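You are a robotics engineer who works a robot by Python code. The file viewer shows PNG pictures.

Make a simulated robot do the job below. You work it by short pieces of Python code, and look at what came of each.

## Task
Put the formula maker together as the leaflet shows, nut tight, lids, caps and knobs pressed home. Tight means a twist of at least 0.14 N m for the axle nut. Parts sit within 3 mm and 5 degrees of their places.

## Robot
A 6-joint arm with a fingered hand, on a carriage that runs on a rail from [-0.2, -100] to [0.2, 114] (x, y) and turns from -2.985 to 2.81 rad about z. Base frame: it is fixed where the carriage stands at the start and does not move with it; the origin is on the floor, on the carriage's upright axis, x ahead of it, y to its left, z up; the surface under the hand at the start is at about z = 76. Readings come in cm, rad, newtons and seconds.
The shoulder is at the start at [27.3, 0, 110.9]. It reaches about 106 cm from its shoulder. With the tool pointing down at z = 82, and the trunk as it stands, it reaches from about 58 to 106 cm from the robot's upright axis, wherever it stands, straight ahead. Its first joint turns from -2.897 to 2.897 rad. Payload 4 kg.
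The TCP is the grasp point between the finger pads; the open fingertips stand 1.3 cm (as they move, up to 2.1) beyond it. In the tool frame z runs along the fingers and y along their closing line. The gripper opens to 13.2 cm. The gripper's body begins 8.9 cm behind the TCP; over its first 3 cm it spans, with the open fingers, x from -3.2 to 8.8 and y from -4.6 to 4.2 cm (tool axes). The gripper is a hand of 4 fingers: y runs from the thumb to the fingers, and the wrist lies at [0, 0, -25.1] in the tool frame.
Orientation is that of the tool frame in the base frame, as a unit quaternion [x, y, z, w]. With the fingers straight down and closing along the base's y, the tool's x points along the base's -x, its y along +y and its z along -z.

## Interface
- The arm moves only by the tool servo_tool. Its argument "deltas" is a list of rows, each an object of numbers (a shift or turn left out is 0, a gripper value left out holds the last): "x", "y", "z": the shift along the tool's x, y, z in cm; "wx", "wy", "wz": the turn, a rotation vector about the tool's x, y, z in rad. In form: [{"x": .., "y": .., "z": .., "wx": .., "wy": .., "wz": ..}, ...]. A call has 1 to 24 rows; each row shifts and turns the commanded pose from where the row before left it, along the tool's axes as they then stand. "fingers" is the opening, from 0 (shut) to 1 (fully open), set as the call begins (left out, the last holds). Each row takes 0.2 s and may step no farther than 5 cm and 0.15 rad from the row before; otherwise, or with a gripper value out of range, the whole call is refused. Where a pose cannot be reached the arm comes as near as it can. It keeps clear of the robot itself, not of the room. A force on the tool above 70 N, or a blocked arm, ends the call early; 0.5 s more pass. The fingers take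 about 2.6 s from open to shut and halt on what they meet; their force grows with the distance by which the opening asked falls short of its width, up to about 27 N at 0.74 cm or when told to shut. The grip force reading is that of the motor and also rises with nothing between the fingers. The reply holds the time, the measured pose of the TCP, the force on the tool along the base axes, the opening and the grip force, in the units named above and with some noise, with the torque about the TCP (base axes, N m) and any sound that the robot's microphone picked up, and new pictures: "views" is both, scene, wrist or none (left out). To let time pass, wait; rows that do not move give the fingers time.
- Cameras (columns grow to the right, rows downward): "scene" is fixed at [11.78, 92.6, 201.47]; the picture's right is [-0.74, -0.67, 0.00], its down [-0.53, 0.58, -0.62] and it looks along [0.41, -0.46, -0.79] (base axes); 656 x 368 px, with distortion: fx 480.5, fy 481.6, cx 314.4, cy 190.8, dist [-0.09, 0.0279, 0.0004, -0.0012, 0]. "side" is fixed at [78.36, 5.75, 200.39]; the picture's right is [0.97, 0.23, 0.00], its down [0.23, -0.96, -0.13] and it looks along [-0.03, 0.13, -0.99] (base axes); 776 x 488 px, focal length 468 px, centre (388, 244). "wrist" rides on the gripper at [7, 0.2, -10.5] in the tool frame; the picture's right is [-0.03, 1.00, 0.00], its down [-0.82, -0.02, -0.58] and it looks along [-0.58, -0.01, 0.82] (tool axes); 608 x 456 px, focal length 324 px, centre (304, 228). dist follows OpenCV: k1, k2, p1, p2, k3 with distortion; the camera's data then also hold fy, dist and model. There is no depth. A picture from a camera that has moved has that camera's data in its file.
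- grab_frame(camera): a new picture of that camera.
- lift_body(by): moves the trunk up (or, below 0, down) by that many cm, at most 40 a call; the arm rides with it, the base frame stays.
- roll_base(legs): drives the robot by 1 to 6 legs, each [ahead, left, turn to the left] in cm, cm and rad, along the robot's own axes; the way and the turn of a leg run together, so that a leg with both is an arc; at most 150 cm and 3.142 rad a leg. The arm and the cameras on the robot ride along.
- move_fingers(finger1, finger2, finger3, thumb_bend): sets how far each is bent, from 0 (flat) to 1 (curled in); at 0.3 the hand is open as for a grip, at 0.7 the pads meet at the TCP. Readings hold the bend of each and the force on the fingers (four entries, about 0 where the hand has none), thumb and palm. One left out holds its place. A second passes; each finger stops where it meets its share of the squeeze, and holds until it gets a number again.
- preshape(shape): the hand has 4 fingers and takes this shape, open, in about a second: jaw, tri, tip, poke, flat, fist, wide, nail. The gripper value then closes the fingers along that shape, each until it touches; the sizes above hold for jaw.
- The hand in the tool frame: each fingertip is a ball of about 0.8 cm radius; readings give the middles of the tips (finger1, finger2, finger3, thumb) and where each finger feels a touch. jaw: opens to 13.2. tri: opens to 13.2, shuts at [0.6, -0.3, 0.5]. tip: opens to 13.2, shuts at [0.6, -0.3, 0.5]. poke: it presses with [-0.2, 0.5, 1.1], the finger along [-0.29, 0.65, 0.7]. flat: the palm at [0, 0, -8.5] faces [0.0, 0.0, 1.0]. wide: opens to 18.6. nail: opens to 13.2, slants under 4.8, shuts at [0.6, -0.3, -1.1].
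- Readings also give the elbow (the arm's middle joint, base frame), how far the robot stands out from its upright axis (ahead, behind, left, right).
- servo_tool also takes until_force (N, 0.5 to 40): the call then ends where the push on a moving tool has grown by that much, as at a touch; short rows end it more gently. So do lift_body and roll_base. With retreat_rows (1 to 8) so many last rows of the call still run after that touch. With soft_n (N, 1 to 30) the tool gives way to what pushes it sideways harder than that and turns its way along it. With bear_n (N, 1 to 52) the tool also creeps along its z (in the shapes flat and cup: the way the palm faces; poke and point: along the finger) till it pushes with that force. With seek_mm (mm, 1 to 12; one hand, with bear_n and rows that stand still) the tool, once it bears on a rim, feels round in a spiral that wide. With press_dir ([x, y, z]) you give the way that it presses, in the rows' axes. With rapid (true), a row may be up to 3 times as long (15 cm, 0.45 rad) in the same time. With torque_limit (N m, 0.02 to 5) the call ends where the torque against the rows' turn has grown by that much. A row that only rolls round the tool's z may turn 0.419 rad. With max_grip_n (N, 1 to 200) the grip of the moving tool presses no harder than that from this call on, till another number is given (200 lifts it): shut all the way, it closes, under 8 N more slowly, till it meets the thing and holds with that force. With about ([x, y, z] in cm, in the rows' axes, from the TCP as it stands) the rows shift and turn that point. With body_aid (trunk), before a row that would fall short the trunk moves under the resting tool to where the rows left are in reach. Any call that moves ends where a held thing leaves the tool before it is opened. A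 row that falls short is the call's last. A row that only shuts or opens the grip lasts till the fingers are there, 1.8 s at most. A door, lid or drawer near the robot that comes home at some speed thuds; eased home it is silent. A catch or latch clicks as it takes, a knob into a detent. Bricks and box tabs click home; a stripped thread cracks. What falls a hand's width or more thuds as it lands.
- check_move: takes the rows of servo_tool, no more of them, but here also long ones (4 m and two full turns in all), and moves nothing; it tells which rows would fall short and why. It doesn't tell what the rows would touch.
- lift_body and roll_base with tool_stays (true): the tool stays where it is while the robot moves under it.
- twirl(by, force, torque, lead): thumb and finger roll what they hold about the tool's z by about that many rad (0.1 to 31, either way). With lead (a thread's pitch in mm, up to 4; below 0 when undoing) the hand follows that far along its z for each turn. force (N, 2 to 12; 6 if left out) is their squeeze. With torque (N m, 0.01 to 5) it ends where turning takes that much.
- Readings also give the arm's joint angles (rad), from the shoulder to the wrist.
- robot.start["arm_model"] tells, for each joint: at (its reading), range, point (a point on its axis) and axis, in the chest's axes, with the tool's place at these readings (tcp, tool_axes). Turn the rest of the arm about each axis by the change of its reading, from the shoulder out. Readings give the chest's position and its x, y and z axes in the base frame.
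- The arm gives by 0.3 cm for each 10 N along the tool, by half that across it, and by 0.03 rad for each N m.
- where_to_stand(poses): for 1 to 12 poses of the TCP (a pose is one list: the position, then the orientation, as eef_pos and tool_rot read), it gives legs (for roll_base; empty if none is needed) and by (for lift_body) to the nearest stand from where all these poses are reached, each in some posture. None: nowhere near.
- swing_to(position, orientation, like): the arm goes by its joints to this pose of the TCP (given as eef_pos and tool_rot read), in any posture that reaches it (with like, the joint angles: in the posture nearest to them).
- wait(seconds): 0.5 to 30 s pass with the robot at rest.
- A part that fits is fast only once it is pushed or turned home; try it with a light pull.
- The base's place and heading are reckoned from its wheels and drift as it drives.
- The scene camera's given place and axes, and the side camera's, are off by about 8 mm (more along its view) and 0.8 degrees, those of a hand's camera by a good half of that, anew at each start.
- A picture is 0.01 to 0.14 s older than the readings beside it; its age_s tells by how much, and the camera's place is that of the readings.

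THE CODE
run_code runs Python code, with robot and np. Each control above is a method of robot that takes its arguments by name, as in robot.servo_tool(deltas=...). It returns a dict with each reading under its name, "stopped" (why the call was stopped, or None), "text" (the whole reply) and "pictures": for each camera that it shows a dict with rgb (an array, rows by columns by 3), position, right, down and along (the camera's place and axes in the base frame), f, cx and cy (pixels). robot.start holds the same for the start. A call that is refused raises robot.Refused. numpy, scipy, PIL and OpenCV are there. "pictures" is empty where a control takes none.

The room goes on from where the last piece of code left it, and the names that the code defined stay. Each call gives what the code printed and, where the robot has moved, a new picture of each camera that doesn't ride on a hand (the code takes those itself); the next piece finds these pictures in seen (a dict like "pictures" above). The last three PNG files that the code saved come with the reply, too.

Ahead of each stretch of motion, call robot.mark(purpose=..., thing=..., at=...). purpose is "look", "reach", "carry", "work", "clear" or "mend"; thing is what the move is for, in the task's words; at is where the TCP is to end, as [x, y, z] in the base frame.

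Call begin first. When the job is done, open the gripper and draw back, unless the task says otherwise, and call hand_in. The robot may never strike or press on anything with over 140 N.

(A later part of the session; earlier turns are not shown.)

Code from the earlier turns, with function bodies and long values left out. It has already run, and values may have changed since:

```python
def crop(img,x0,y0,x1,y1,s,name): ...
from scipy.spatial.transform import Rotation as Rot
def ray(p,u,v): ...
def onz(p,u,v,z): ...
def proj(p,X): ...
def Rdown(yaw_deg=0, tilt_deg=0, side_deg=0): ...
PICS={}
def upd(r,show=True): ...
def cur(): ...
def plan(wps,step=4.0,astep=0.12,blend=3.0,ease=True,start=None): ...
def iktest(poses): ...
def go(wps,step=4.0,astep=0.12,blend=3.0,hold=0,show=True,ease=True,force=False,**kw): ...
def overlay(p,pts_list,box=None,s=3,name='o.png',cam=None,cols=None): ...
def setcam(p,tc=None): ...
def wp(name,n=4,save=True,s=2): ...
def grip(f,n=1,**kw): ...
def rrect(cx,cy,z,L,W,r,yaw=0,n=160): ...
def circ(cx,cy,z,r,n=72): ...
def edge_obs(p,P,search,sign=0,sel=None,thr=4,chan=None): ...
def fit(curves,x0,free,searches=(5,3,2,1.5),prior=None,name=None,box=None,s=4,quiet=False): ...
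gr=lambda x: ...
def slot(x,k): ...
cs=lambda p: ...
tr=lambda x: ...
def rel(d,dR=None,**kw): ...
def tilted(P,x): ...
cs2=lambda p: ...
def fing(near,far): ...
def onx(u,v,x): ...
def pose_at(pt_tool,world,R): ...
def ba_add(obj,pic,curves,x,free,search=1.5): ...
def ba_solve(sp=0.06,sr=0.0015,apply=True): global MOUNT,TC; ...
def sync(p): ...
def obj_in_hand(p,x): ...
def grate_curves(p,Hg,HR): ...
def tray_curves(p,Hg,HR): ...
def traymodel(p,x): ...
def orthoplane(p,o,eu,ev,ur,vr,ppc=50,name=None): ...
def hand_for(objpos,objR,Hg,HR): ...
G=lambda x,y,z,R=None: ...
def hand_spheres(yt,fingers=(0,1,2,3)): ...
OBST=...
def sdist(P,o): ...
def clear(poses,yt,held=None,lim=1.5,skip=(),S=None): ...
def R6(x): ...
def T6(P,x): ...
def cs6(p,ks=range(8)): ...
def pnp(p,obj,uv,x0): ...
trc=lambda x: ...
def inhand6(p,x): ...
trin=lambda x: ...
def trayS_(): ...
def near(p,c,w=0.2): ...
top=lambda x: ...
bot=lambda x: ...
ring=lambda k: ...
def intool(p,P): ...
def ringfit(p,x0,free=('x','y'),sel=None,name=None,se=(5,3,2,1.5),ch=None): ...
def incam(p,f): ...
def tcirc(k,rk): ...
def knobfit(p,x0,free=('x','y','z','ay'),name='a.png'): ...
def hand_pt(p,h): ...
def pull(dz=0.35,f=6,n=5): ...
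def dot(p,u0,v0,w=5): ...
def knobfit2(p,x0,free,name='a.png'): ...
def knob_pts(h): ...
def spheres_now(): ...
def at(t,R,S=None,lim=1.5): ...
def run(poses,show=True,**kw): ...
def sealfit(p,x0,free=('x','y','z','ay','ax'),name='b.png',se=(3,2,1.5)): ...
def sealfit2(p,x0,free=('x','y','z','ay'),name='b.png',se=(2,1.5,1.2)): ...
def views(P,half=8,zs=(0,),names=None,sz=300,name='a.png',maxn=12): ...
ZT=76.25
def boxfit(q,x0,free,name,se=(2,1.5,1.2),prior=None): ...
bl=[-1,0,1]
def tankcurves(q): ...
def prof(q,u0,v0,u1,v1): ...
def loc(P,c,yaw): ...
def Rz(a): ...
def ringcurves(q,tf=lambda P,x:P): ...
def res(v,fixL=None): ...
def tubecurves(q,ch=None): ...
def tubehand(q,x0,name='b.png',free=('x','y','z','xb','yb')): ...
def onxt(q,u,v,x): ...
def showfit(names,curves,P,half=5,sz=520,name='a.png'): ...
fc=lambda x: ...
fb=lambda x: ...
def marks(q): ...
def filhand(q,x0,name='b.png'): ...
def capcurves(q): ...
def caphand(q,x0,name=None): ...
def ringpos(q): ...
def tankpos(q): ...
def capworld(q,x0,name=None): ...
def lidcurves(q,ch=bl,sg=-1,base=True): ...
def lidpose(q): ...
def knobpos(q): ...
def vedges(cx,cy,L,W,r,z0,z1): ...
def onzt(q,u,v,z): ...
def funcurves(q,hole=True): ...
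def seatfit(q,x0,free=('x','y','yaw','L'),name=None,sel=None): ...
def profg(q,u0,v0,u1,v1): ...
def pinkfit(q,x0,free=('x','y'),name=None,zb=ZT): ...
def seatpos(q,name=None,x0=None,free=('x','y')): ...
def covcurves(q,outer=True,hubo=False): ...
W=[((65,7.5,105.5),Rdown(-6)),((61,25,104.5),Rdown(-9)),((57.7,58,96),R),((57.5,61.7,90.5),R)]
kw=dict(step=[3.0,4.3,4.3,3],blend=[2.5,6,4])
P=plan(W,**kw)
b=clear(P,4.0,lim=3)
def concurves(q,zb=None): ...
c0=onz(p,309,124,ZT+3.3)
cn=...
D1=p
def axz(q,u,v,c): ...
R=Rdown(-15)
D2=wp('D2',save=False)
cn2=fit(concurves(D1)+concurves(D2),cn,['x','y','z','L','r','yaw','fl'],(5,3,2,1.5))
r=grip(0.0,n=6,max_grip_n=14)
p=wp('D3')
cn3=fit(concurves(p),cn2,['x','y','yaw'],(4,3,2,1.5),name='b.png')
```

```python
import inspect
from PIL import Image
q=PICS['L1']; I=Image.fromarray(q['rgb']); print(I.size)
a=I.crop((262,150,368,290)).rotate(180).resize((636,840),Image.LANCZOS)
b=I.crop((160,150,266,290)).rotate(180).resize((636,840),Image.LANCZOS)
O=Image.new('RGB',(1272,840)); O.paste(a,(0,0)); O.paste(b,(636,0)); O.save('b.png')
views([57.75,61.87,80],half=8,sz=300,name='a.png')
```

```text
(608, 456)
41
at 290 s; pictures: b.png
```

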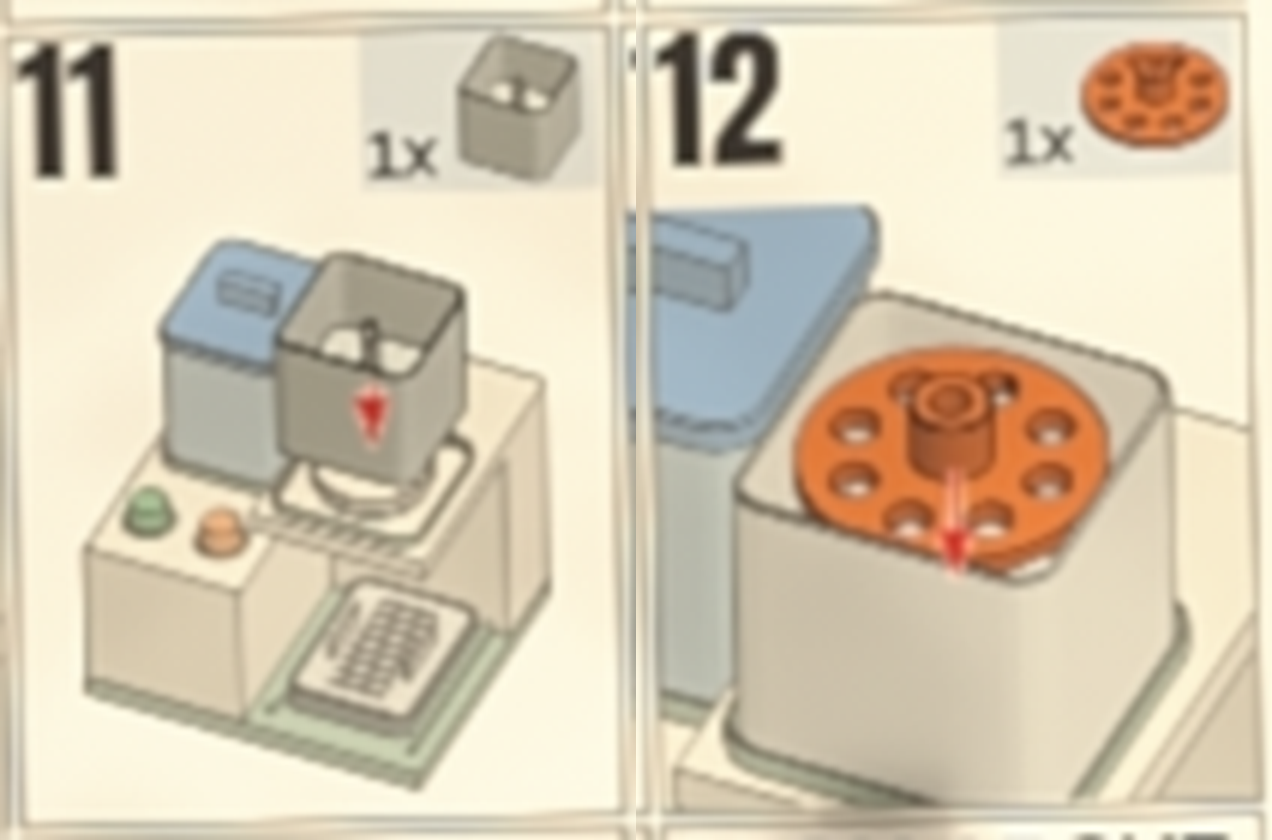

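```python
views([57.75,61.87,81],half=8,sz=420,names=['D1','D2','D3','SD','SC','B1','F1','T1'],name='a.png')
I=Image.open('a.png'); print(I.size); I.resize((min(1700,I.size[0]),int(I.size[1]*min(1700,I.size[0])/I.size[0]))).save('a.png')
```

```text
5
(2100, 420)
at 290 s; pictures: a.png
```

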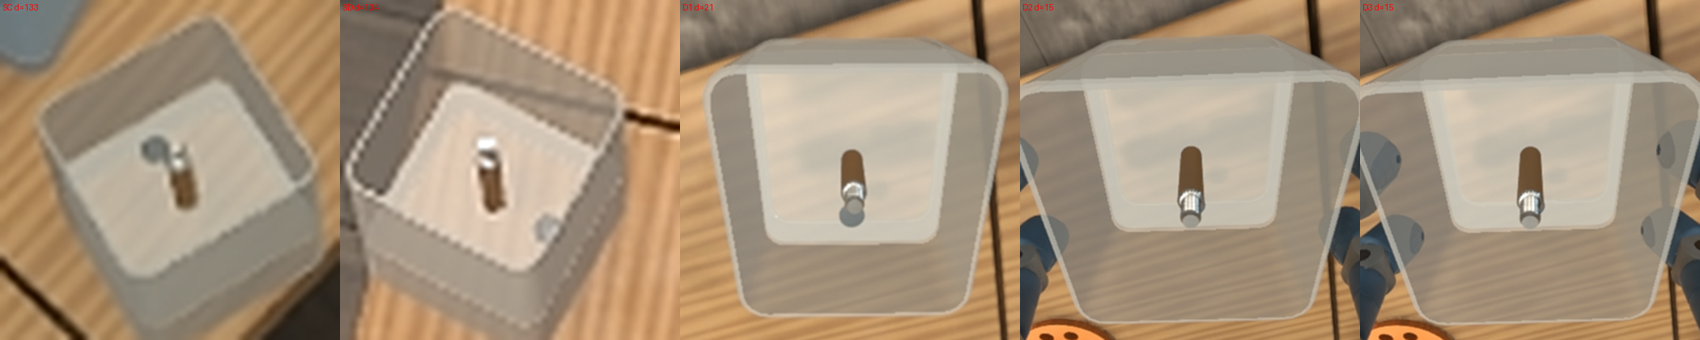

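```python
print(robot.start['pictures'].keys())
q=robot.start['pictures']['side']; Image.fromarray(q['rgb']).resize((1552,976),Image.LANCZOS).save('b.png')
q=PICS['D1']; uv=proj(q,np.array([[57.75,61.87,79.4]]))[0]; print(uv)
u,v=int(uv[0]),int(uv[1]); A=Image.fromarray(q['rgb']).crop((u-40,v-10,u+40,v+70)).resize((640,640),Image.LANCZOS); print(u-40,v-10)
ims=[A]
for k in ['SC','SD']:
    q=PICS[k]; uv=proj(q,np.array([[57.75,61.87,80]]))[0]; u,v=int(uv[0]),int(uv[1]); print(k,u-25,v-25)
    ims.append(Image.fromarray(q['rgb']).crop((u-25,v-25,u+25,v+25)).resize((500,500),Image.LANCZOS))
O=Image.new('RGB',(1640,640)); x=0
for I in ims: O.paste(I,(x,0)); x+=I.size[0]
O.save('a.png')
```

```text
dict_keys(['scene', 'wrist', 'side'])
[307.   124.87]
267 114
SC 238 288
SD 336 62
at 290 s; pictures: b.png, a.png
```

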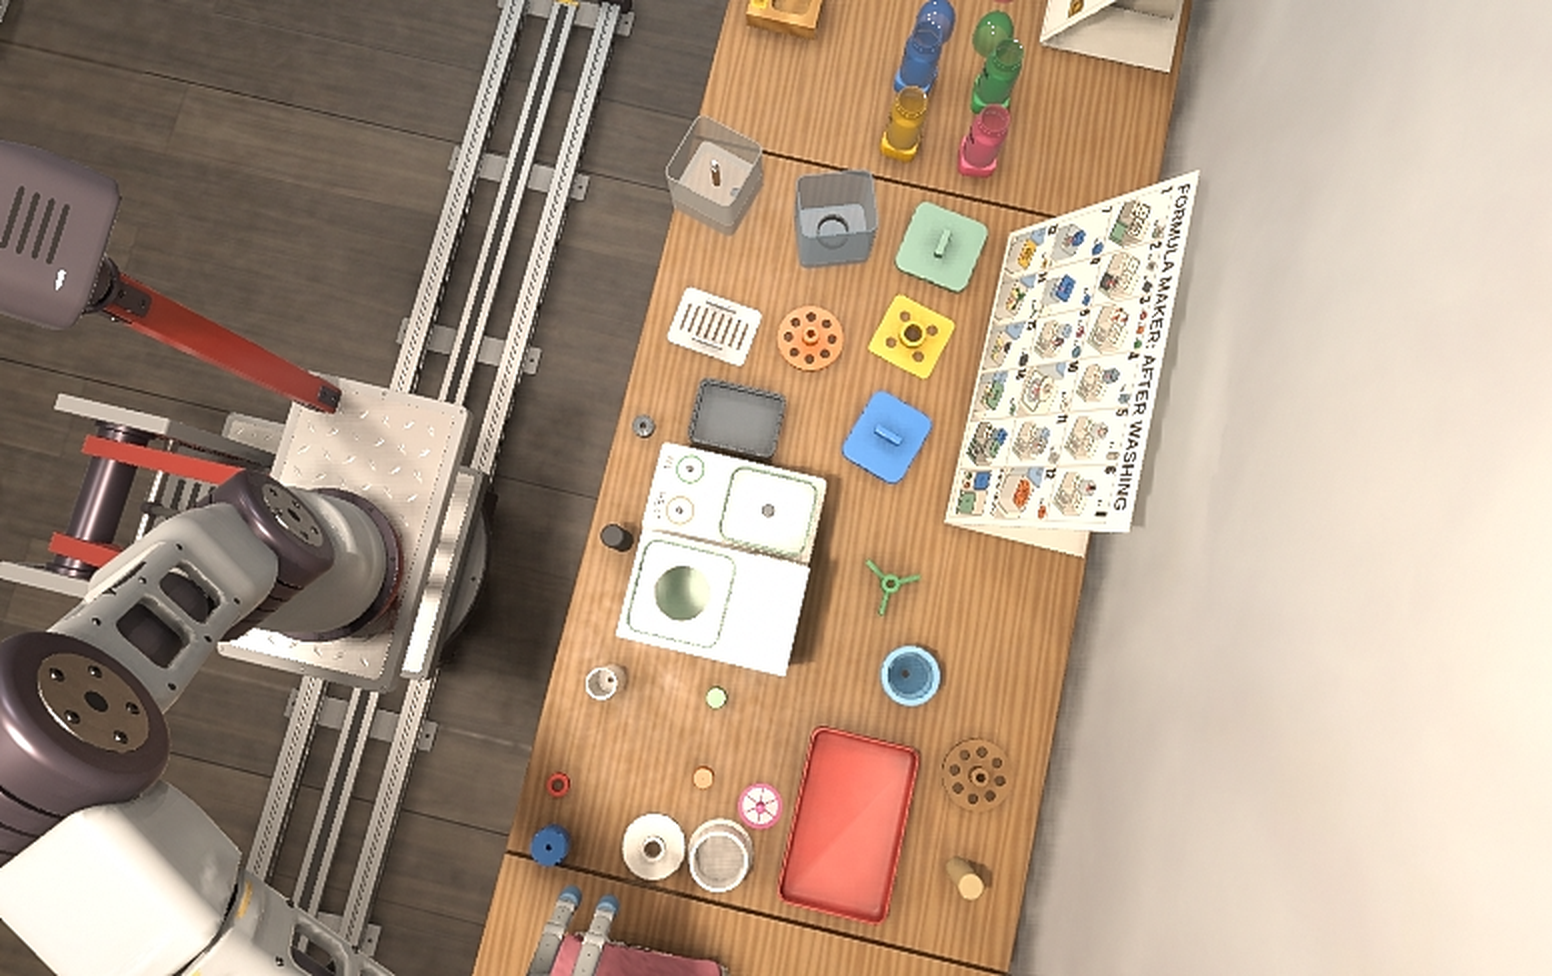

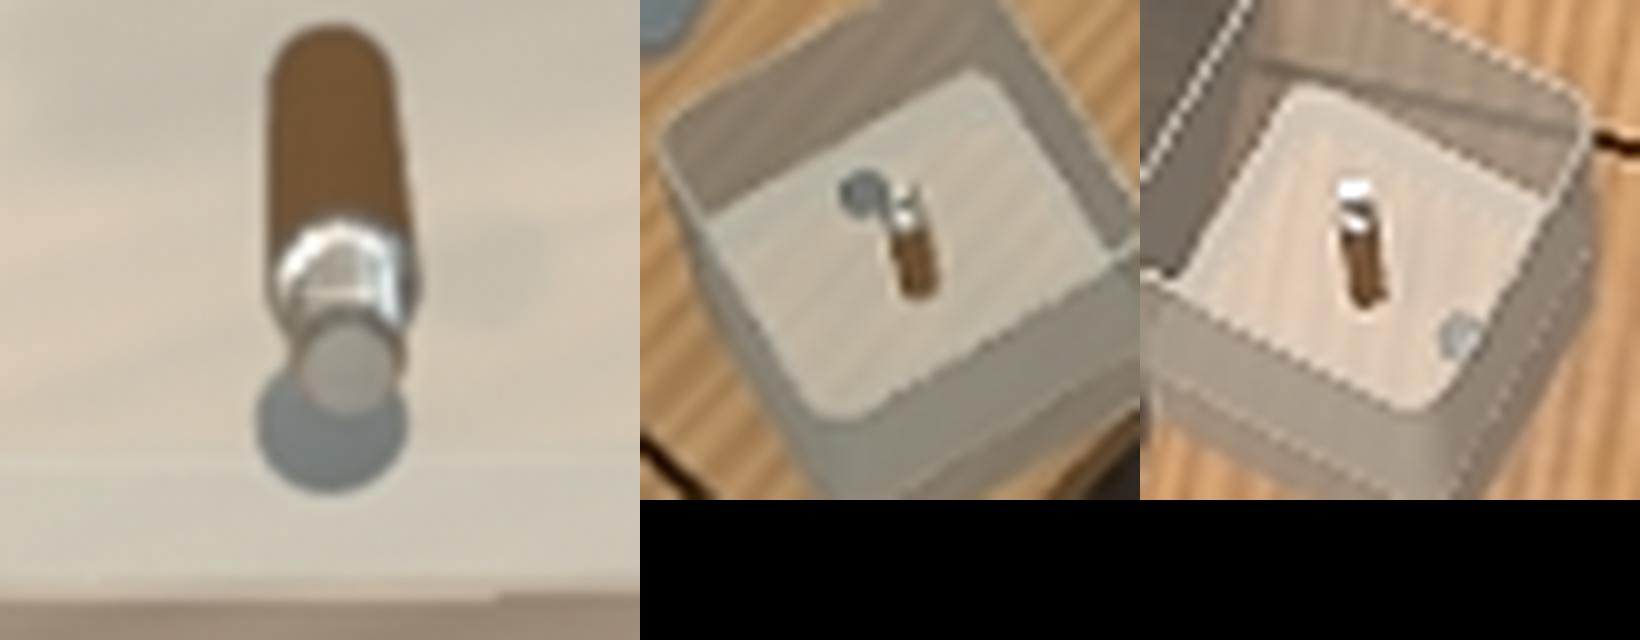

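```python
Hg=intool(p,(cn3['x'],cn3['y'],ZT)); HR=p['Q'].T@Rz(cn3['yaw']); print(Hg)
OBST.pop('container',None)
B=rrect(0,0,0,10.05,10.05,1.27,0,n=40); heldC=np.c_[np.vstack([B,B+[0,0,4.5]])@HR.T+Hg,np.zeros(80)+0.05]
sync(p); t0,R0=cur()
tH,RH=hand_for((68.04,6.12,99.6),Rz(-180.2),Hg,HR); print(tH)
def Rc(y): return Rz(y)@HR.T
wps=[(t0+[0,0,4.0],Rc(-15)),((60.5,44,107),Rc(-75)),((65,20,113),Rc(-140)),(tH+[0,0,4.5],Rc(-180.2)),(tH,RH)]
poses=plan(wps,step=[2.0,4,4,4,2.5],astep=0.135,blend=[2,9,9,3])
print(len(poses)); c=clear(poses[2:],5.75,held=heldC,lim=3,skip=('table',)); e,qs=iktest(poses); print(e,qs[0],qs[-1])
print(np.round([np.r_[t,Rot.from_matrix(R@HR).as_euler('xyz',degrees=True)[2]] for t,R in poses],1))
```

```text
[-0.2  -0.04  7.86]
[ 68.21   6.09 107.46]
26
clearance 24 rows {'tank': (2.21, 23, [2.4, -5.1, 7.9]), 'funnel': (2.89, 23, [-0.7, 5.0, 7.9])}
2.257324789137312e-10 [-0.89  0.64  0.    2.06  0.01  0.44 -0.43] [ 0.42  0.2   0.    2.01 -0.    0.93  1.16]
[[  57.6   61.9   85.1  -14.9]
 [  57.6   61.8   87.1  -15. ]
 [  57.8   60.7   89.4  -19.2]
 [  58.2   58.4   91.9  -26.9]
 [  58.5   56.1   94.3  -34.6]
 [  58.9   53.8   96.7  -42.4]
 [  59.3   51.4   99.2  -50.1]
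 [  59.7   49.1  101.6  -57.8]
 [  60.1   46.7  103.7  -65.5]
 [  60.5   44.   105.5  -73.2]
 [  61.    41.5  107.   -81. ]
 [  61.5   38.8  108.1  -88.7]
 [  62.    36.1  109.   -96.4]
 [  62.5   33.2  109.7 -104.1]
 [  63.1   30.4  110.4 -111.9]
 [  63.6   27.5  111.1 -119.6]
 [  64.1   24.7  111.8 -127.3]
 [  64.7   21.8  112.2 -135. ]
 [  65.3   19.   112.5 -142.7]
 [  65.9   16.4  112.6 -150.5]
 [  66.5   13.7  112.5 -158.2]
 [  67.1   11.   112.3 -165.9]
 [  67.7    8.4  112.1 -173.6]
 [  68.1    6.4  111.1  179.8]
 [  68.2    6.1  108.7  179.8]
 [  68.2    6.1  107.5  179.8]]
at 290 s; pictures: none, as the robot has not moved
```

```python
wps=[(t0+[0,0,4.0],Rc(-17)),((60.5,44,107),Rc(-77)),((65,20,113),Rc(-143)),(tH+[0,0,4.0],Rc(-178)),(tH,RH)]
poses=plan(wps,step=[2.2,4,4,4,2.7],astep=0.146,blend=[2,9,9,3]); print(len(poses))
c=clear(poses[2:],5.75,held=heldC,lim=1.5,skip=('table',)); assert not c and len(poses)<=24
robot.mark(purpose='carry',thing='powder container',at=[68.2,6.1,103.0])
r=run(poses)
p=wp('D4'); sp=seatpos(p)
```

```text
24
clearance 22 rows {}
t=295.5 pos=[68.2, 6.3, 107.84] z_ax=[0.006, -0.006, -1.0] yaw=179.1 F=[0.1, -0.5, -0.6] T=[-0.01, -0.01, -0.04] gap=9.34 grip=14.0 ff=[13.1, 12.7, 12.9, 0.0, 12.8, 0.0]
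   | touch: [[1.83, 4.95, 0.48], [-1.79, 5.09, 0.54], [-1.85, -5.12, 0.47], [1.88, -5.08, 0.49]] | joints allow a turn about the tool's z of: [1.745, -4.189]
{'x': 67.919, 'y': 6.09} n [51, 31] med 0.19
at 295 s; pictures: scene, side, D4.png
```

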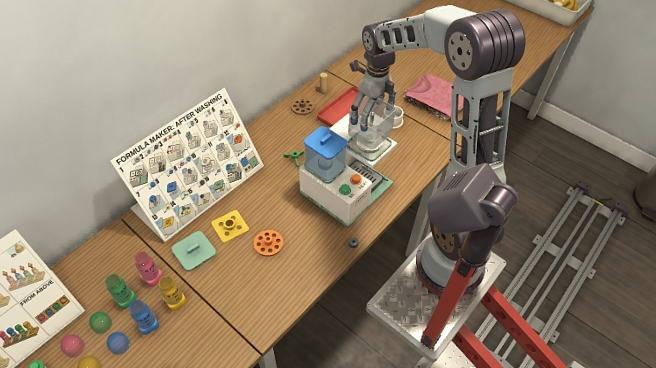

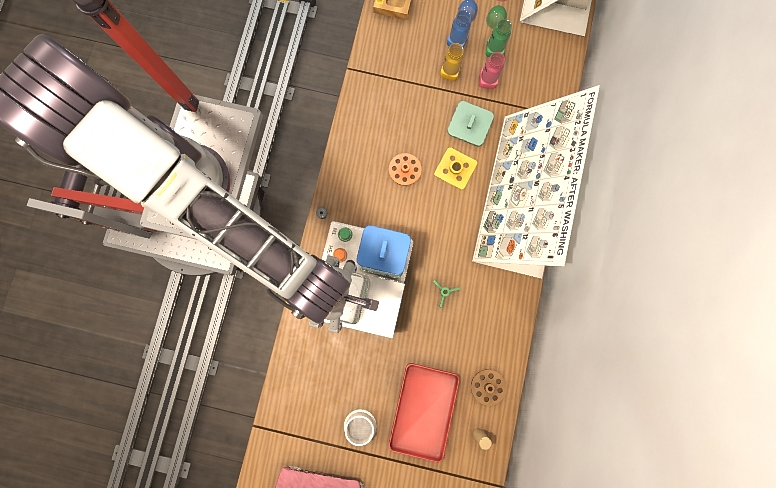

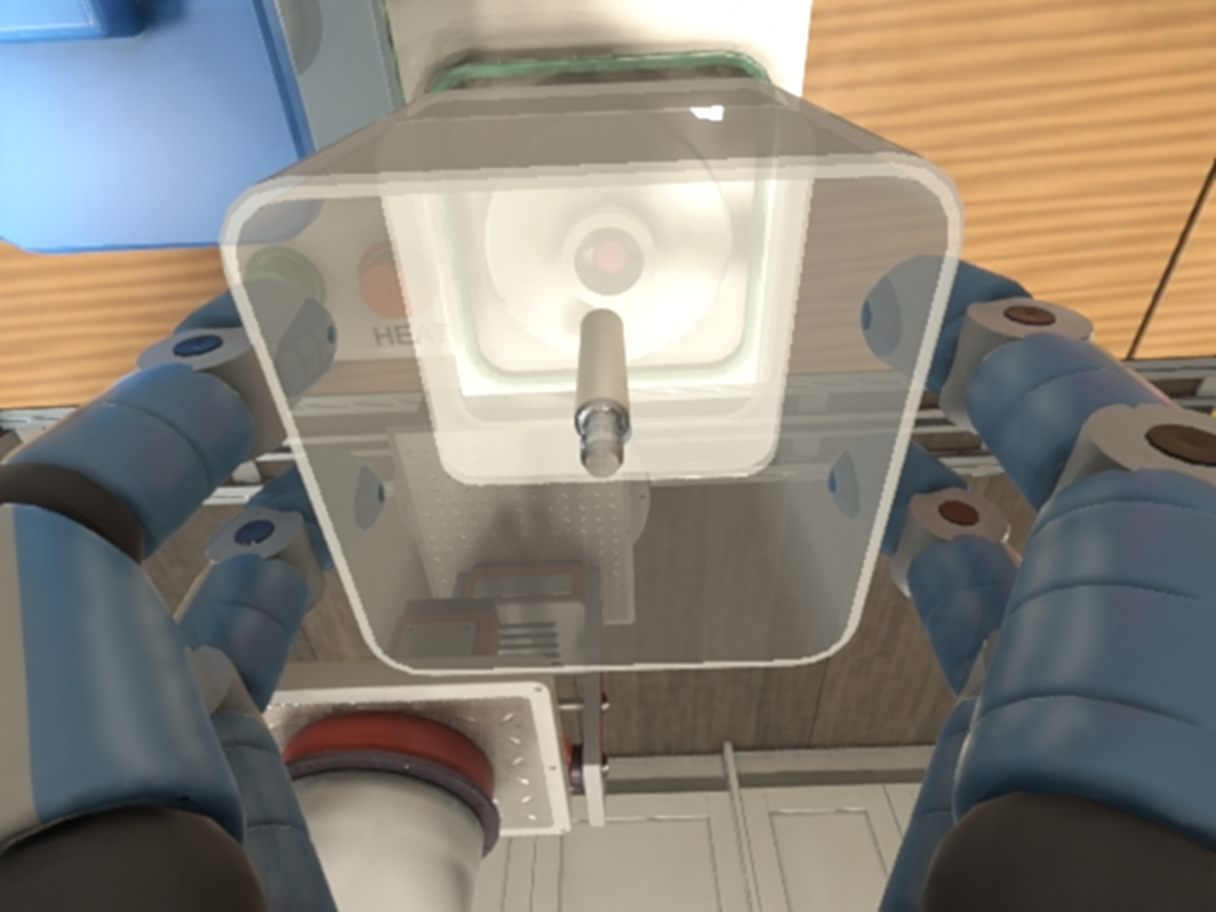

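```python
sp=seatpos(p,free=('x','y','yaw'),name='a.png'); print(lidpose(p), p['T'])
c,eu=lidpose(p)
def cpose(q):
    c,eu=lidpose(q); x0=dict(cn3); x0.update(x=c[0],y=c[1],z=c[2]+9.5,yaw=eu[2]); 
    return fit(concurves(q)[:2],x0,['x','y','yaw'],(3,2,1.5),name='b.png')
cp=cpose(p)
```

```text
{'x': 67.918, 'y': 6.091, 'yaw': -0.056} n [52, 31] med 0.22
(array([67.97,  6.19, 99.93]), array([  0.2 ,   0.22, 179.44])) [ 68.11   6.19 107.79]
{'x': 19.239, 'y': 5.296, 'yaw': 179.153} n [7, 0] med 0.13
at 295 s; pictures: a.png, b.png
```

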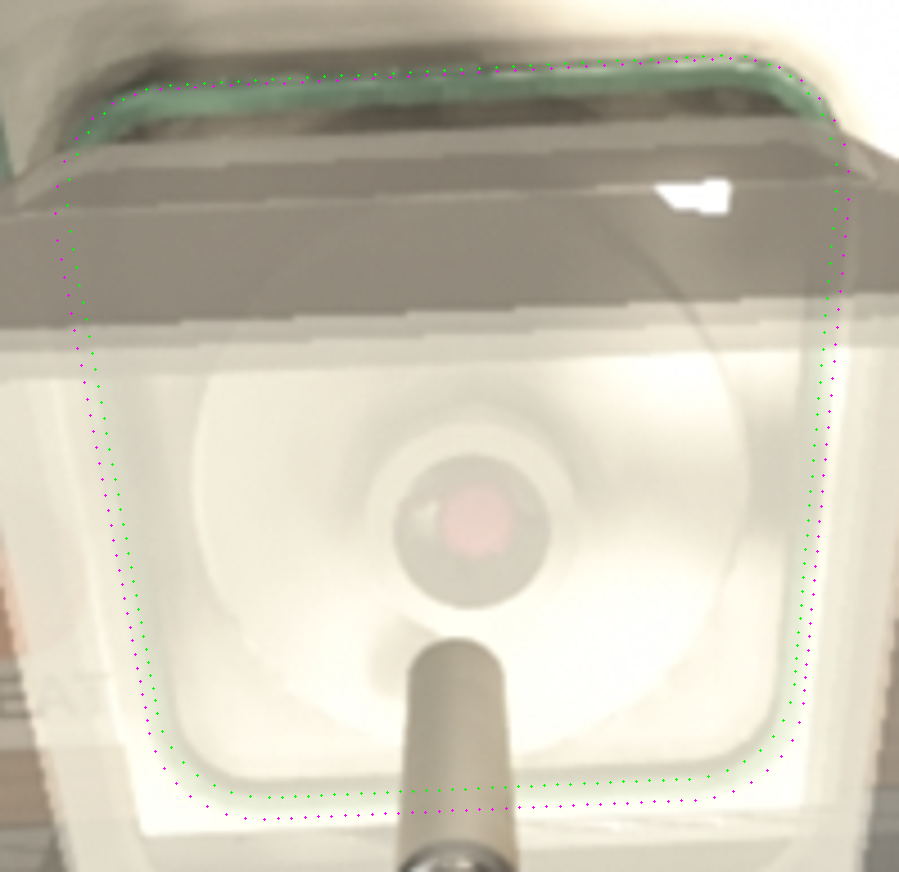

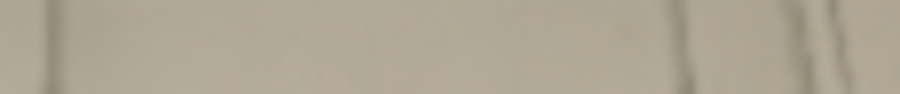

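```python
sync(p)
tH,RH=hand_for((sp['x'],sp['y'],96.4),Rz(-180.1),Hg,HR)
r=go([(tH,RH)],step=1.5,until_force=4)
p=wp('D5'); sp=seatpos(p,x0=sp,free=('x','y','yaw'),name='a.png'); print(lidpose(p), p['T'])
```

```text
t=297.4 pos=[68.17, 6.14, 104.16] z_ax=[0.0, -0.0, -1.0] yaw=179.7 F=[-0.4, 0.2, -1.5] T=[0.02, 0.01, 0.02] gap=9.34 grip=13.1 ff=[13.1, 12.6, 12.9, 0.1, 12.9, 0.0]
   | touch: [[1.83, 4.97, 0.5], [-1.74, 5.04, 0.55], [-1.82, -5.1, 0.48], [1.74, -4.99, 0.46]] | joints allow a turn about the tool's z of: [1.745, -4.014]
Traceback (most recent call last):
  File "code197", line 4, in <module>
    p=wp('D5'); sp=seatpos(p,x0=sp,free=('x','y','yaw'),name='a.png'); print(lidpose(p), p['T'])
                   ~~~~~~~^^^^^^^^^^^^^^^^^^^^^^^^^^^^^^^^^^^^^^^^^^^
  File "code173", line 8, in seatpos
    return fit([dict(p=q,f=f(95.88),chan=[-1,1,0],sign=-1,thr=1.5,sel=lambda P,x:sides(P,x)&vis_out_top(P,x)),
  File "code19", line 50, in fit
    r=least_squares(res,[x[k] for k in free],loss='cauchy',f_scale=max(0.3,se/5)); x.update(zip(free,r.x))
  File "code19", line 49, in res
    return np.concatenate(out)
           ~~~~~~~~~~~~~~^^^^^
ValueError: need at least one array to concatenate
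at 297 s; pictures: scene, side, D5.png
```

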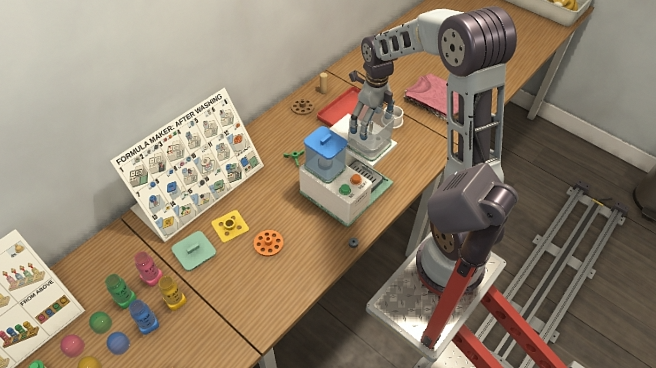

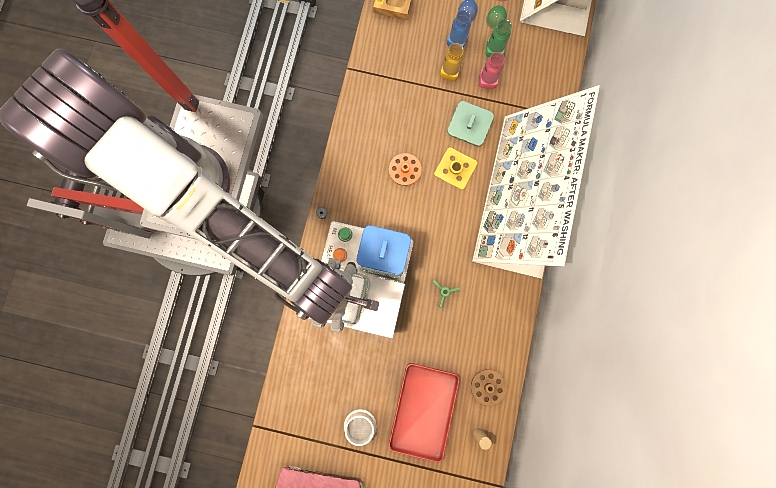

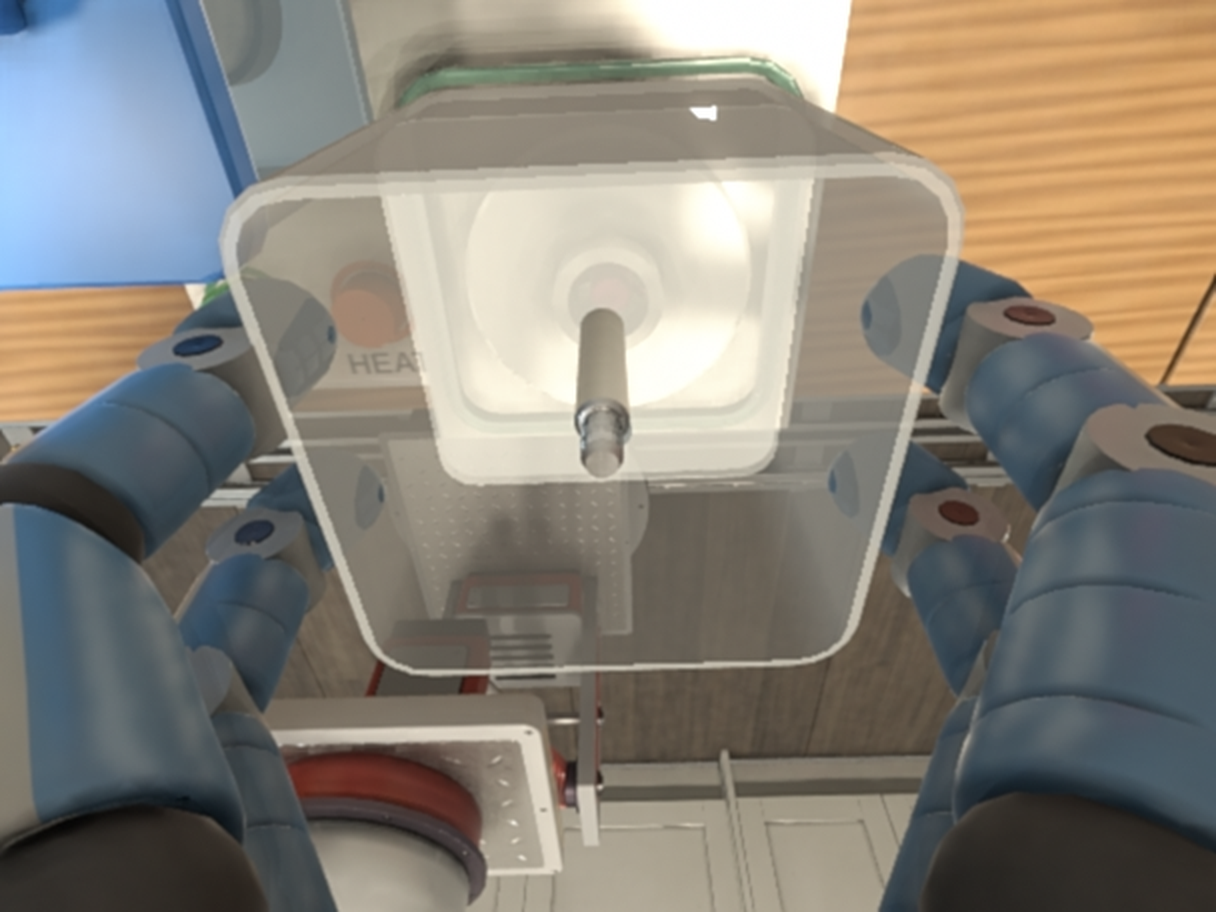

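```python
p=PICS['D5']; print(sp); c,eu=lidpose(p); print(c,eu,p['T'])
L=[rrect(sp['x'],sp['y'],95.88,10.8,10.8,1.7,0),rrect(sp['x'],sp['y'],95.88,10.2,10.2,1.4,0),rrect(c[0],c[1],c[2],10.05,10.05,1.27,eu[2])]
overlay(p,L,(180,15,420,95),7,'a.png')
try:
    s2=seatpos(p,name='b.png')
except Exception as e: print(e)
```

```text
{'x': np.float64(67.91793062659133), 'y': np.float64(6.091127888330501), 'L': 10.8, 'yaw': np.float64(-0.05581388371946532)}
[67.83  6.18 96.34] [  -0.15   -0.14 -179.94] [ 68.02   6.13 104.2 ]
need at least one array to concatenate
at 297 s; pictures: a.png
```

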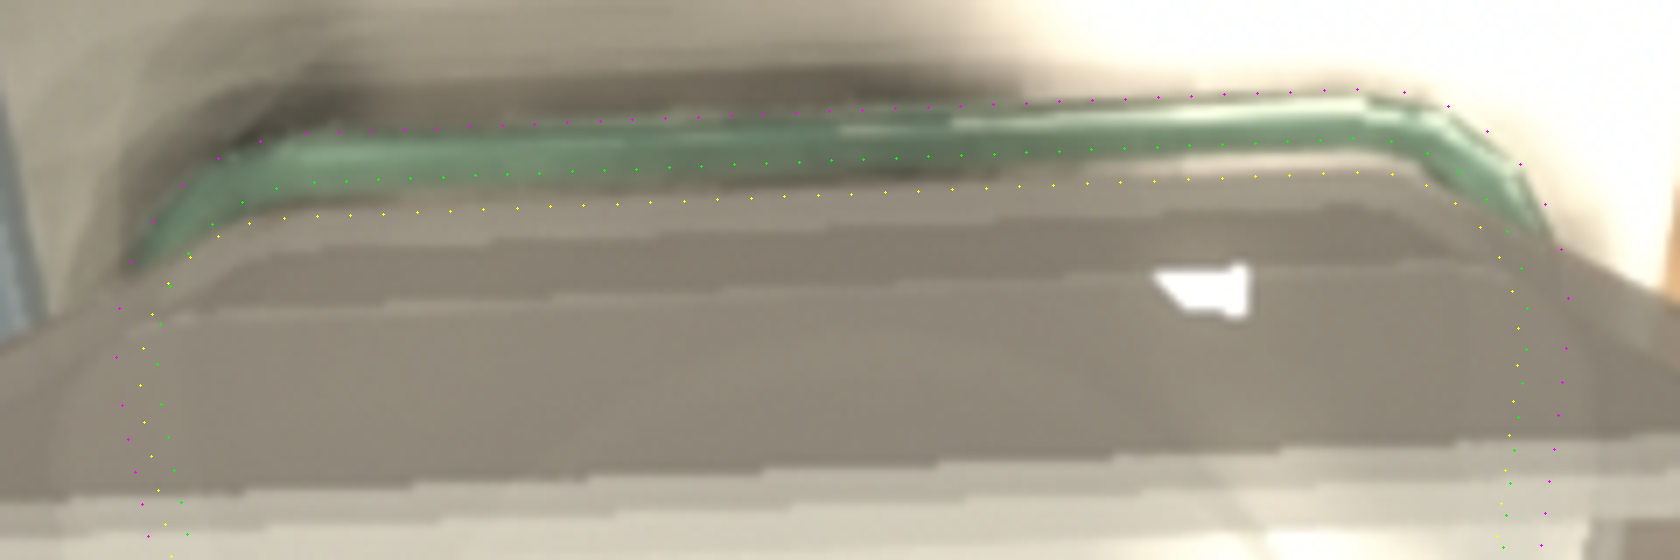

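```python
sync(p)
t1,RH=hand_for((67.92,6.12,96.15),Rz(-180.05),Hg,HR)
poses=[(t1,RH)]+[(t1-[0,0,d],RH) for d in np.arange(0.2,1.61,0.2)]
r=run(poses,until_force=5)
p=wp('D6'); print(lidpose(p), p['T'])
```

```text
t=299.0 pos=[68.21, 6.18, 103.59] z_ax=[0.006, -0.004, -1.0] yaw=179.8 F=[-0.8, -0.1, 0.6] T=[0.0, 0.04, 0.0] gap=9.38 grip=14.0 ff=[13.2, 12.9, 13.2, 0.0, 13.2, 0.0] STOP:stopped in row 6: the force on the tool changed by as much as was asked; the commanded pose now lies on the row's line, as far along as the tool got
   | touch: [[1.77, 5.0, 0.48], [-1.74, 5.01, 0.48], [-1.77, -4.96, 0.46], [1.77, -5.01, 0.45]] | joints allow a turn about the tool's z of: [1.745, -4.189] | stopped in row 6: the force on the tool changed by as much as was asked; the commanded pose now lies on the row's line, as far along as the tool got
(array([67.96,  6.19, 95.77]), array([   0.15,    0.16, -179.94])) [ 68.11   6.18 103.63]
at 299 s; pictures: scene, side, D6.png
```

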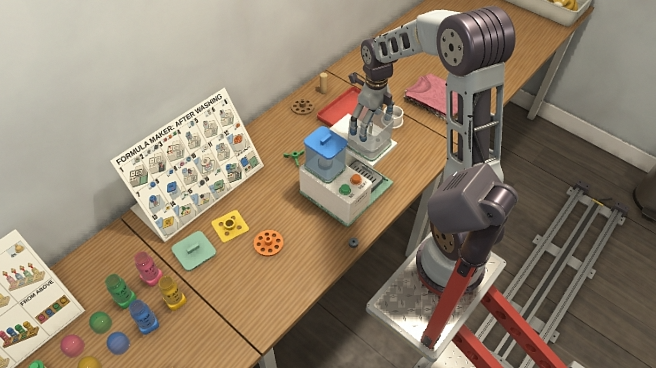

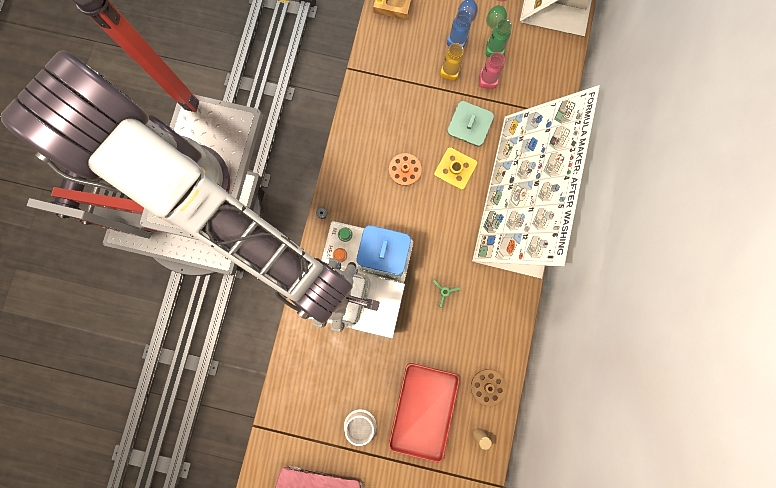

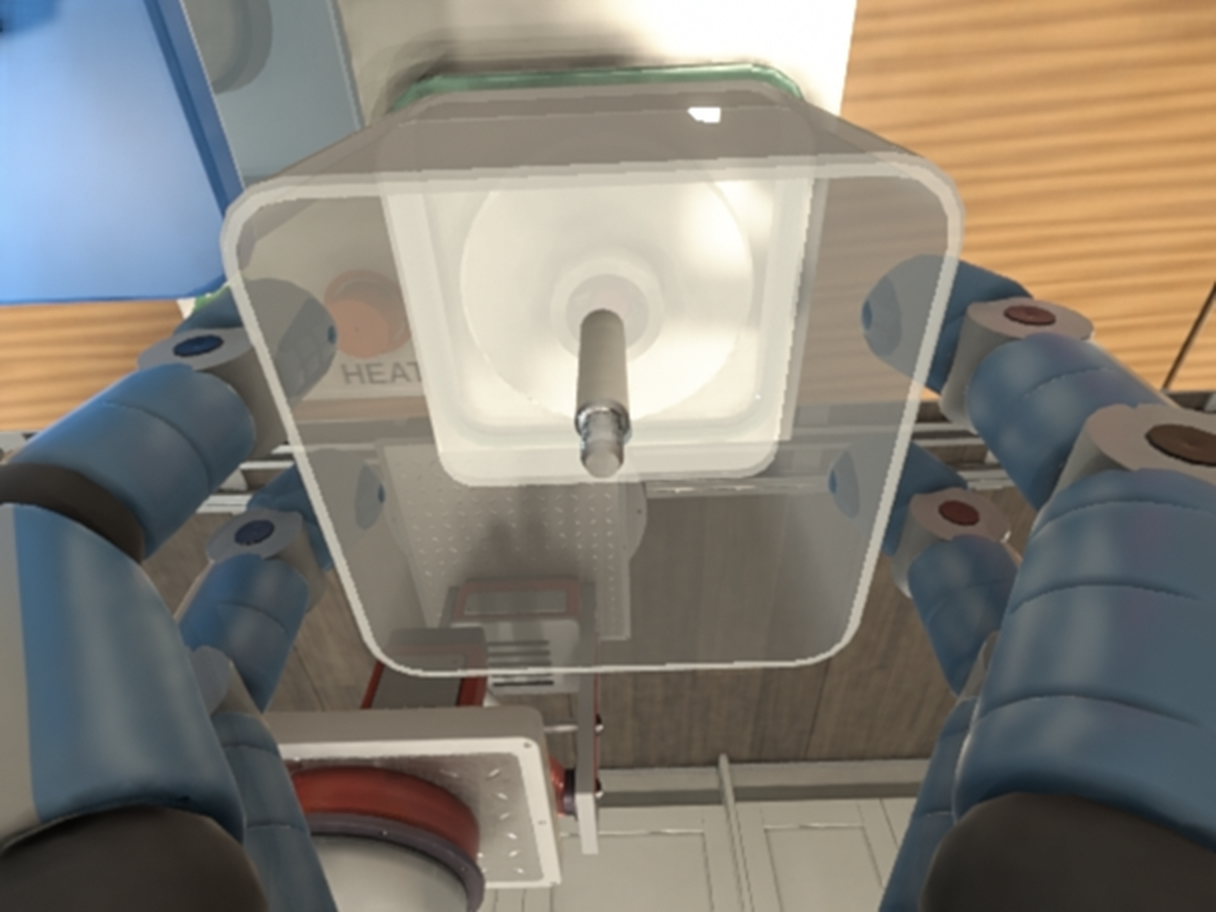

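```python
r=robot.wait(seconds=1.0); upd(r); print(r['text'][:1500])
c,eu=lidpose(p)
L=[rrect(sp['x'],sp['y'],95.88,10.8,10.8,1.7,0),rrect(sp['x'],sp['y'],95.88,10.2,10.2,1.4,0),rrect(c[0],c[1],c[2],10.05,10.05,1.27,eu[2])]
overlay(p,L,(180,15,420,95),7,'a.png')
overlay(p,L+[circ(sp['x'],sp['y'],98.05,1.5),circ(sp['x'],sp['y'],96.85,4.0)],(180,70,430,260),6,'b.png')
```

```text
t=300.0 pos=[68.2, 6.18, 103.59] z_ax=[0.006, -0.004, -1.0] yaw=179.8 F=[-1.0, 0.8, 0.6] T=[0.0, 0.04, -0.02] gap=9.38 grip=14.3 ff=[13.3, 12.8, 13.2, 0.0, 13.1, 0.1]
   | mean force: [-0.81, 0.04, -0.21] | touch: [[1.78, 4.95, 0.52], [-1.82, 5.03, 0.49], [-1.83, -4.94, 0.45], [1.86, -4.96, 0.57]]
clock: 300.0
eef_pos: [68.2, 6.18, 103.59]
tool_rot: [1.0, -0.002, 0.003, 0.002]
contact_force: [-1.0, 0.8, 0.6]
mean force: [-0.81, 0.04, -0.21]
ft_torque: [0.0, 0.04, -0.02]
finger_gap: 9.38
grip_force: 14.3
shape: tip
bend: [0.42, 0.42, 0.41, 0.42]
finger forces: [13.3, 12.8, 13.2, 0.0, 13.1, 0.1]
fingertips: [[1.82, 5.42, 0.55], [-1.81, 5.54, 0.56], [-1.81, -5.52, 0.52], [1.83, -5.62, 0.45]]
touch: [[1.78, 4.95, 0.52], [-1.82, 5.03, 0.49], [-1.83, -4.94, 0.45], [1.86, -4.96, 0.57]]
joint angles: [0.421, 0.244, 0.0, 2.065, -0.003, 0.824, 1.157]
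elbow: [40.14, 18.7, 150.95]
trunk travel left (down, up): [-42.5, 20.3]
robot x, y, heading: [0.13, 24.42, -0.008]
stands out: [77.6, 30.0, 112.4, 147.6]
chest position: [27.2, 24.49, 111.02]
chest axes: [[1.0, 0.0, 0.0], [0.0, 1.0, 0.0], [0.0, 0.0, 1.0]]
at 300 s; pictures: scene, side, a.png, b.png
```

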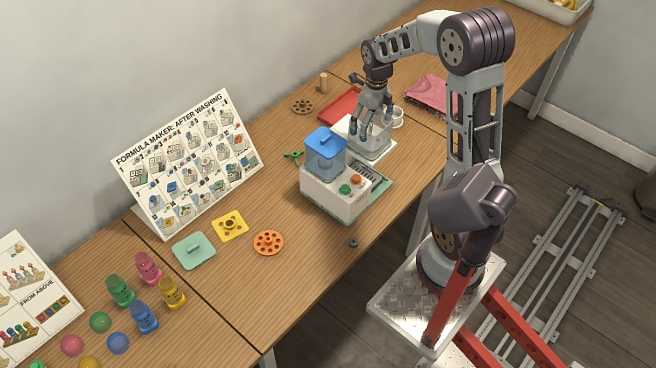

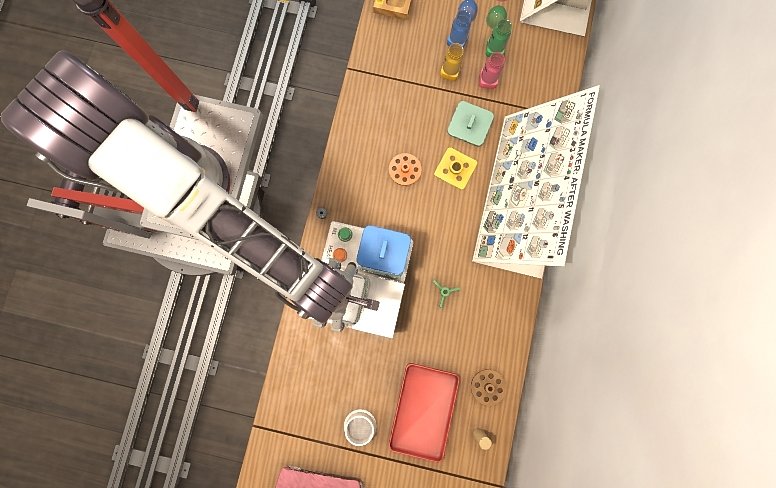

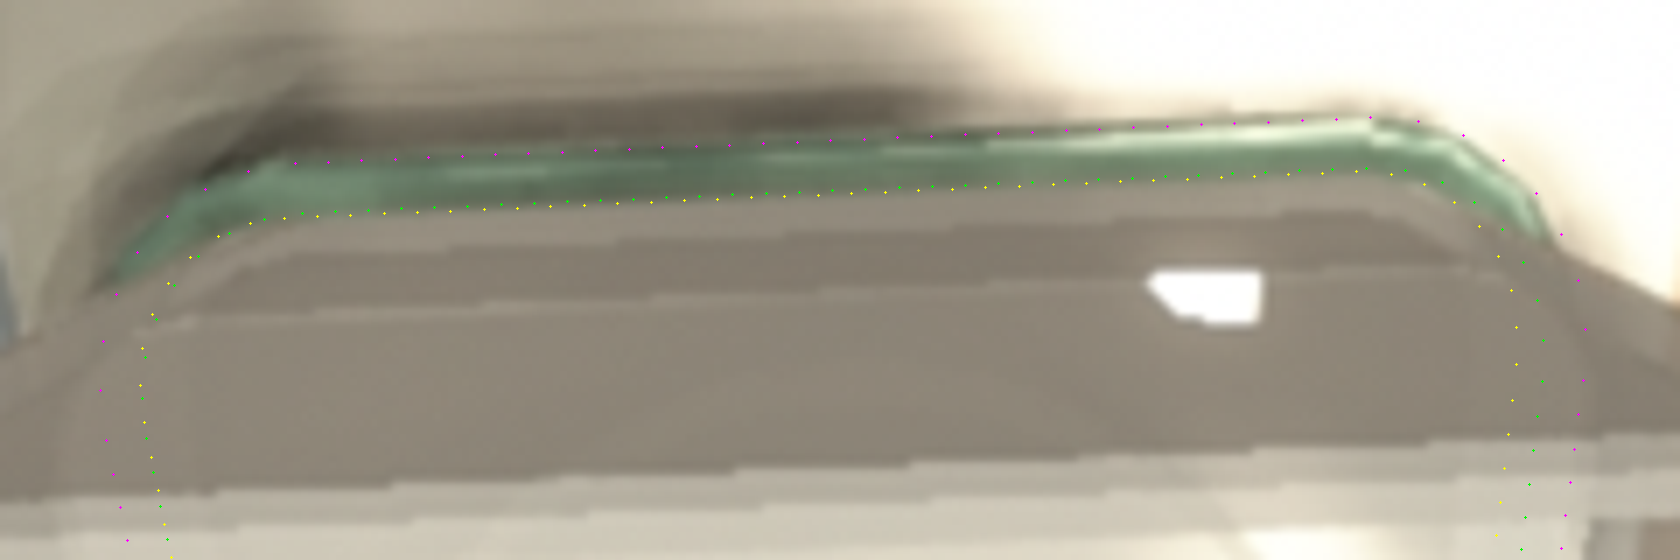

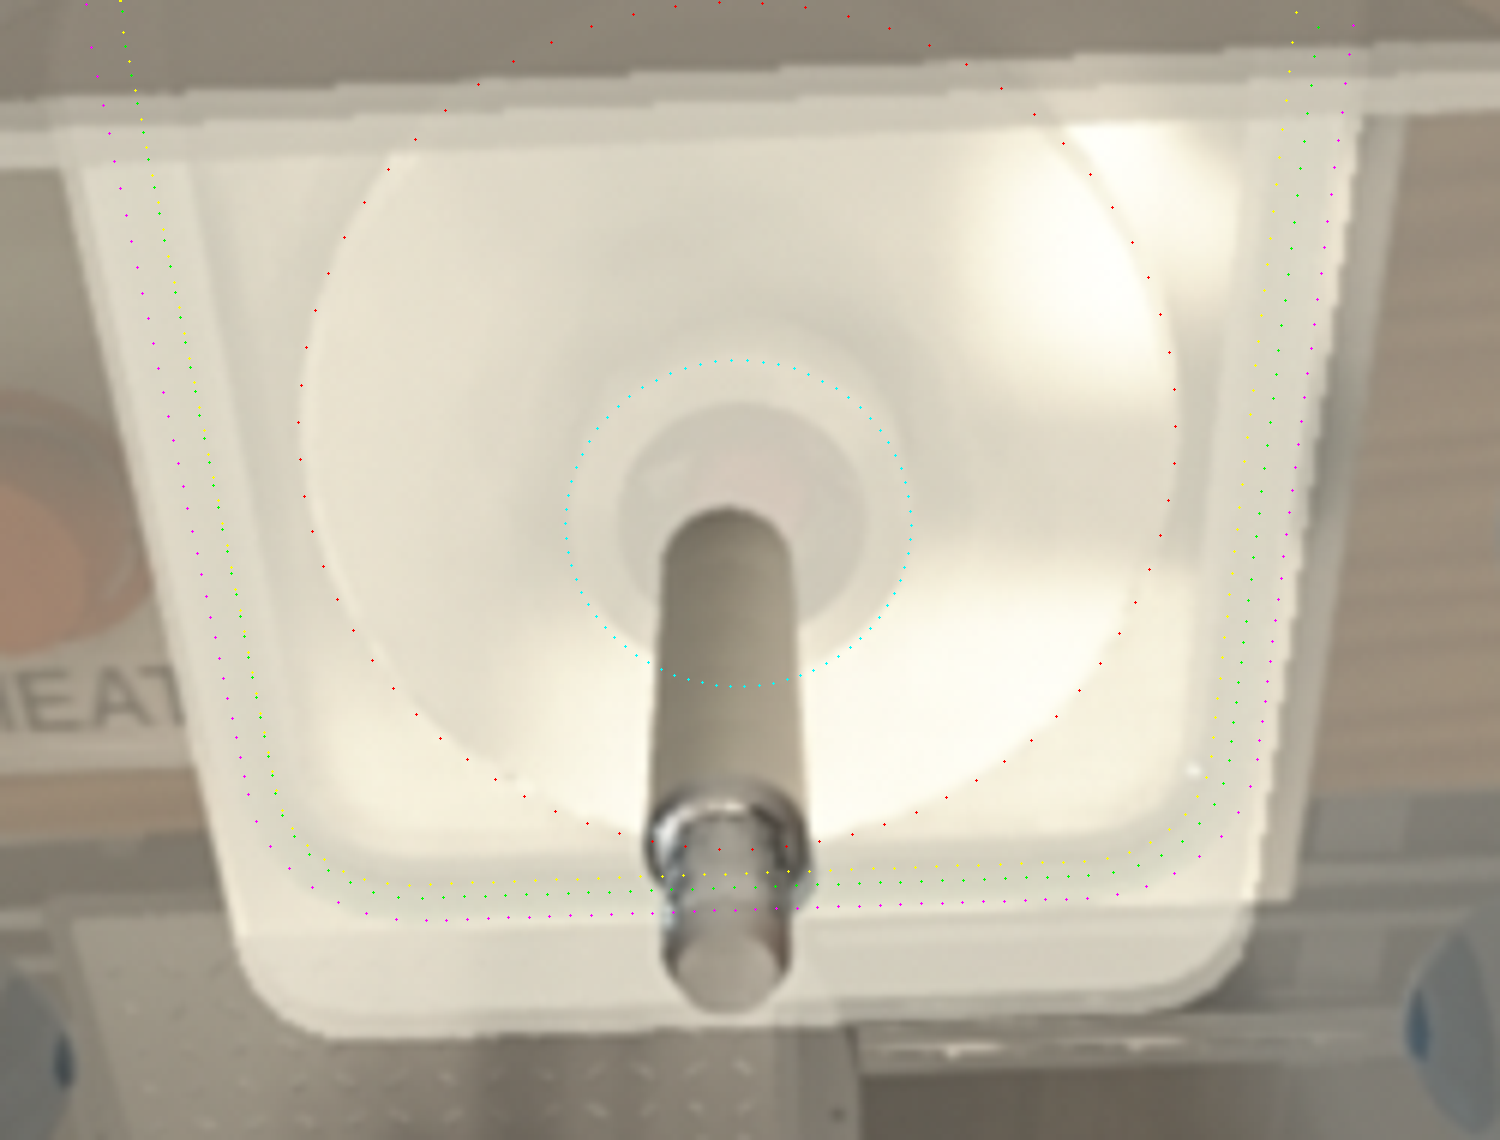

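```python
sync(p)
t1,RH=hand_for((67.87,6.13,95.8),Rz(-180.05),Hg,HR); print(t1-p['T'])
poses=[(t1,RH)]+[(t1-[0,0,d],RH) for d in np.arange(0.15,1.25,0.15)]
r=run(poses,until_force=6)
p=wp('D7'); print(lidpose(p), p['T'])
```

```text
[-0.07 -0.08  0.03]
t=302.1 pos=[68.2, 6.15, 103.04] z_ax=[-0.0, -0.002, -1.0] yaw=179.8 F=[0.8, 0.3, 0.7] T=[-0.04, -0.05, -0.03] gap=9.38 grip=14.6 ff=[13.3, 13.2, 13.2, 0.1, 13.6, 0.0] STOP:stopped in row 8: the force on the tool changed by as much as was asked; the commanded pose now lies on the row's line, as far along as the tool got
   | touch: [[1.76, 5.06, 0.51], [-1.84, 4.97, 0.49], [-1.84, -5.07, 0.52], [1.76, -5.02, 0.44]] | joints allow a turn about the tool's z of: [1.745, -4.014] | stopped in row 8: the force on the tool changed by as much as was asked; the commanded pose now lies on the row's line, as far along as the tool got
(array([67.89,  6.13, 95.24]), array([  -0.06,   -0.15, -179.89])) [ 68.08   6.1  103.1 ]
at 302 s; pictures: scene, side, D7.png
```

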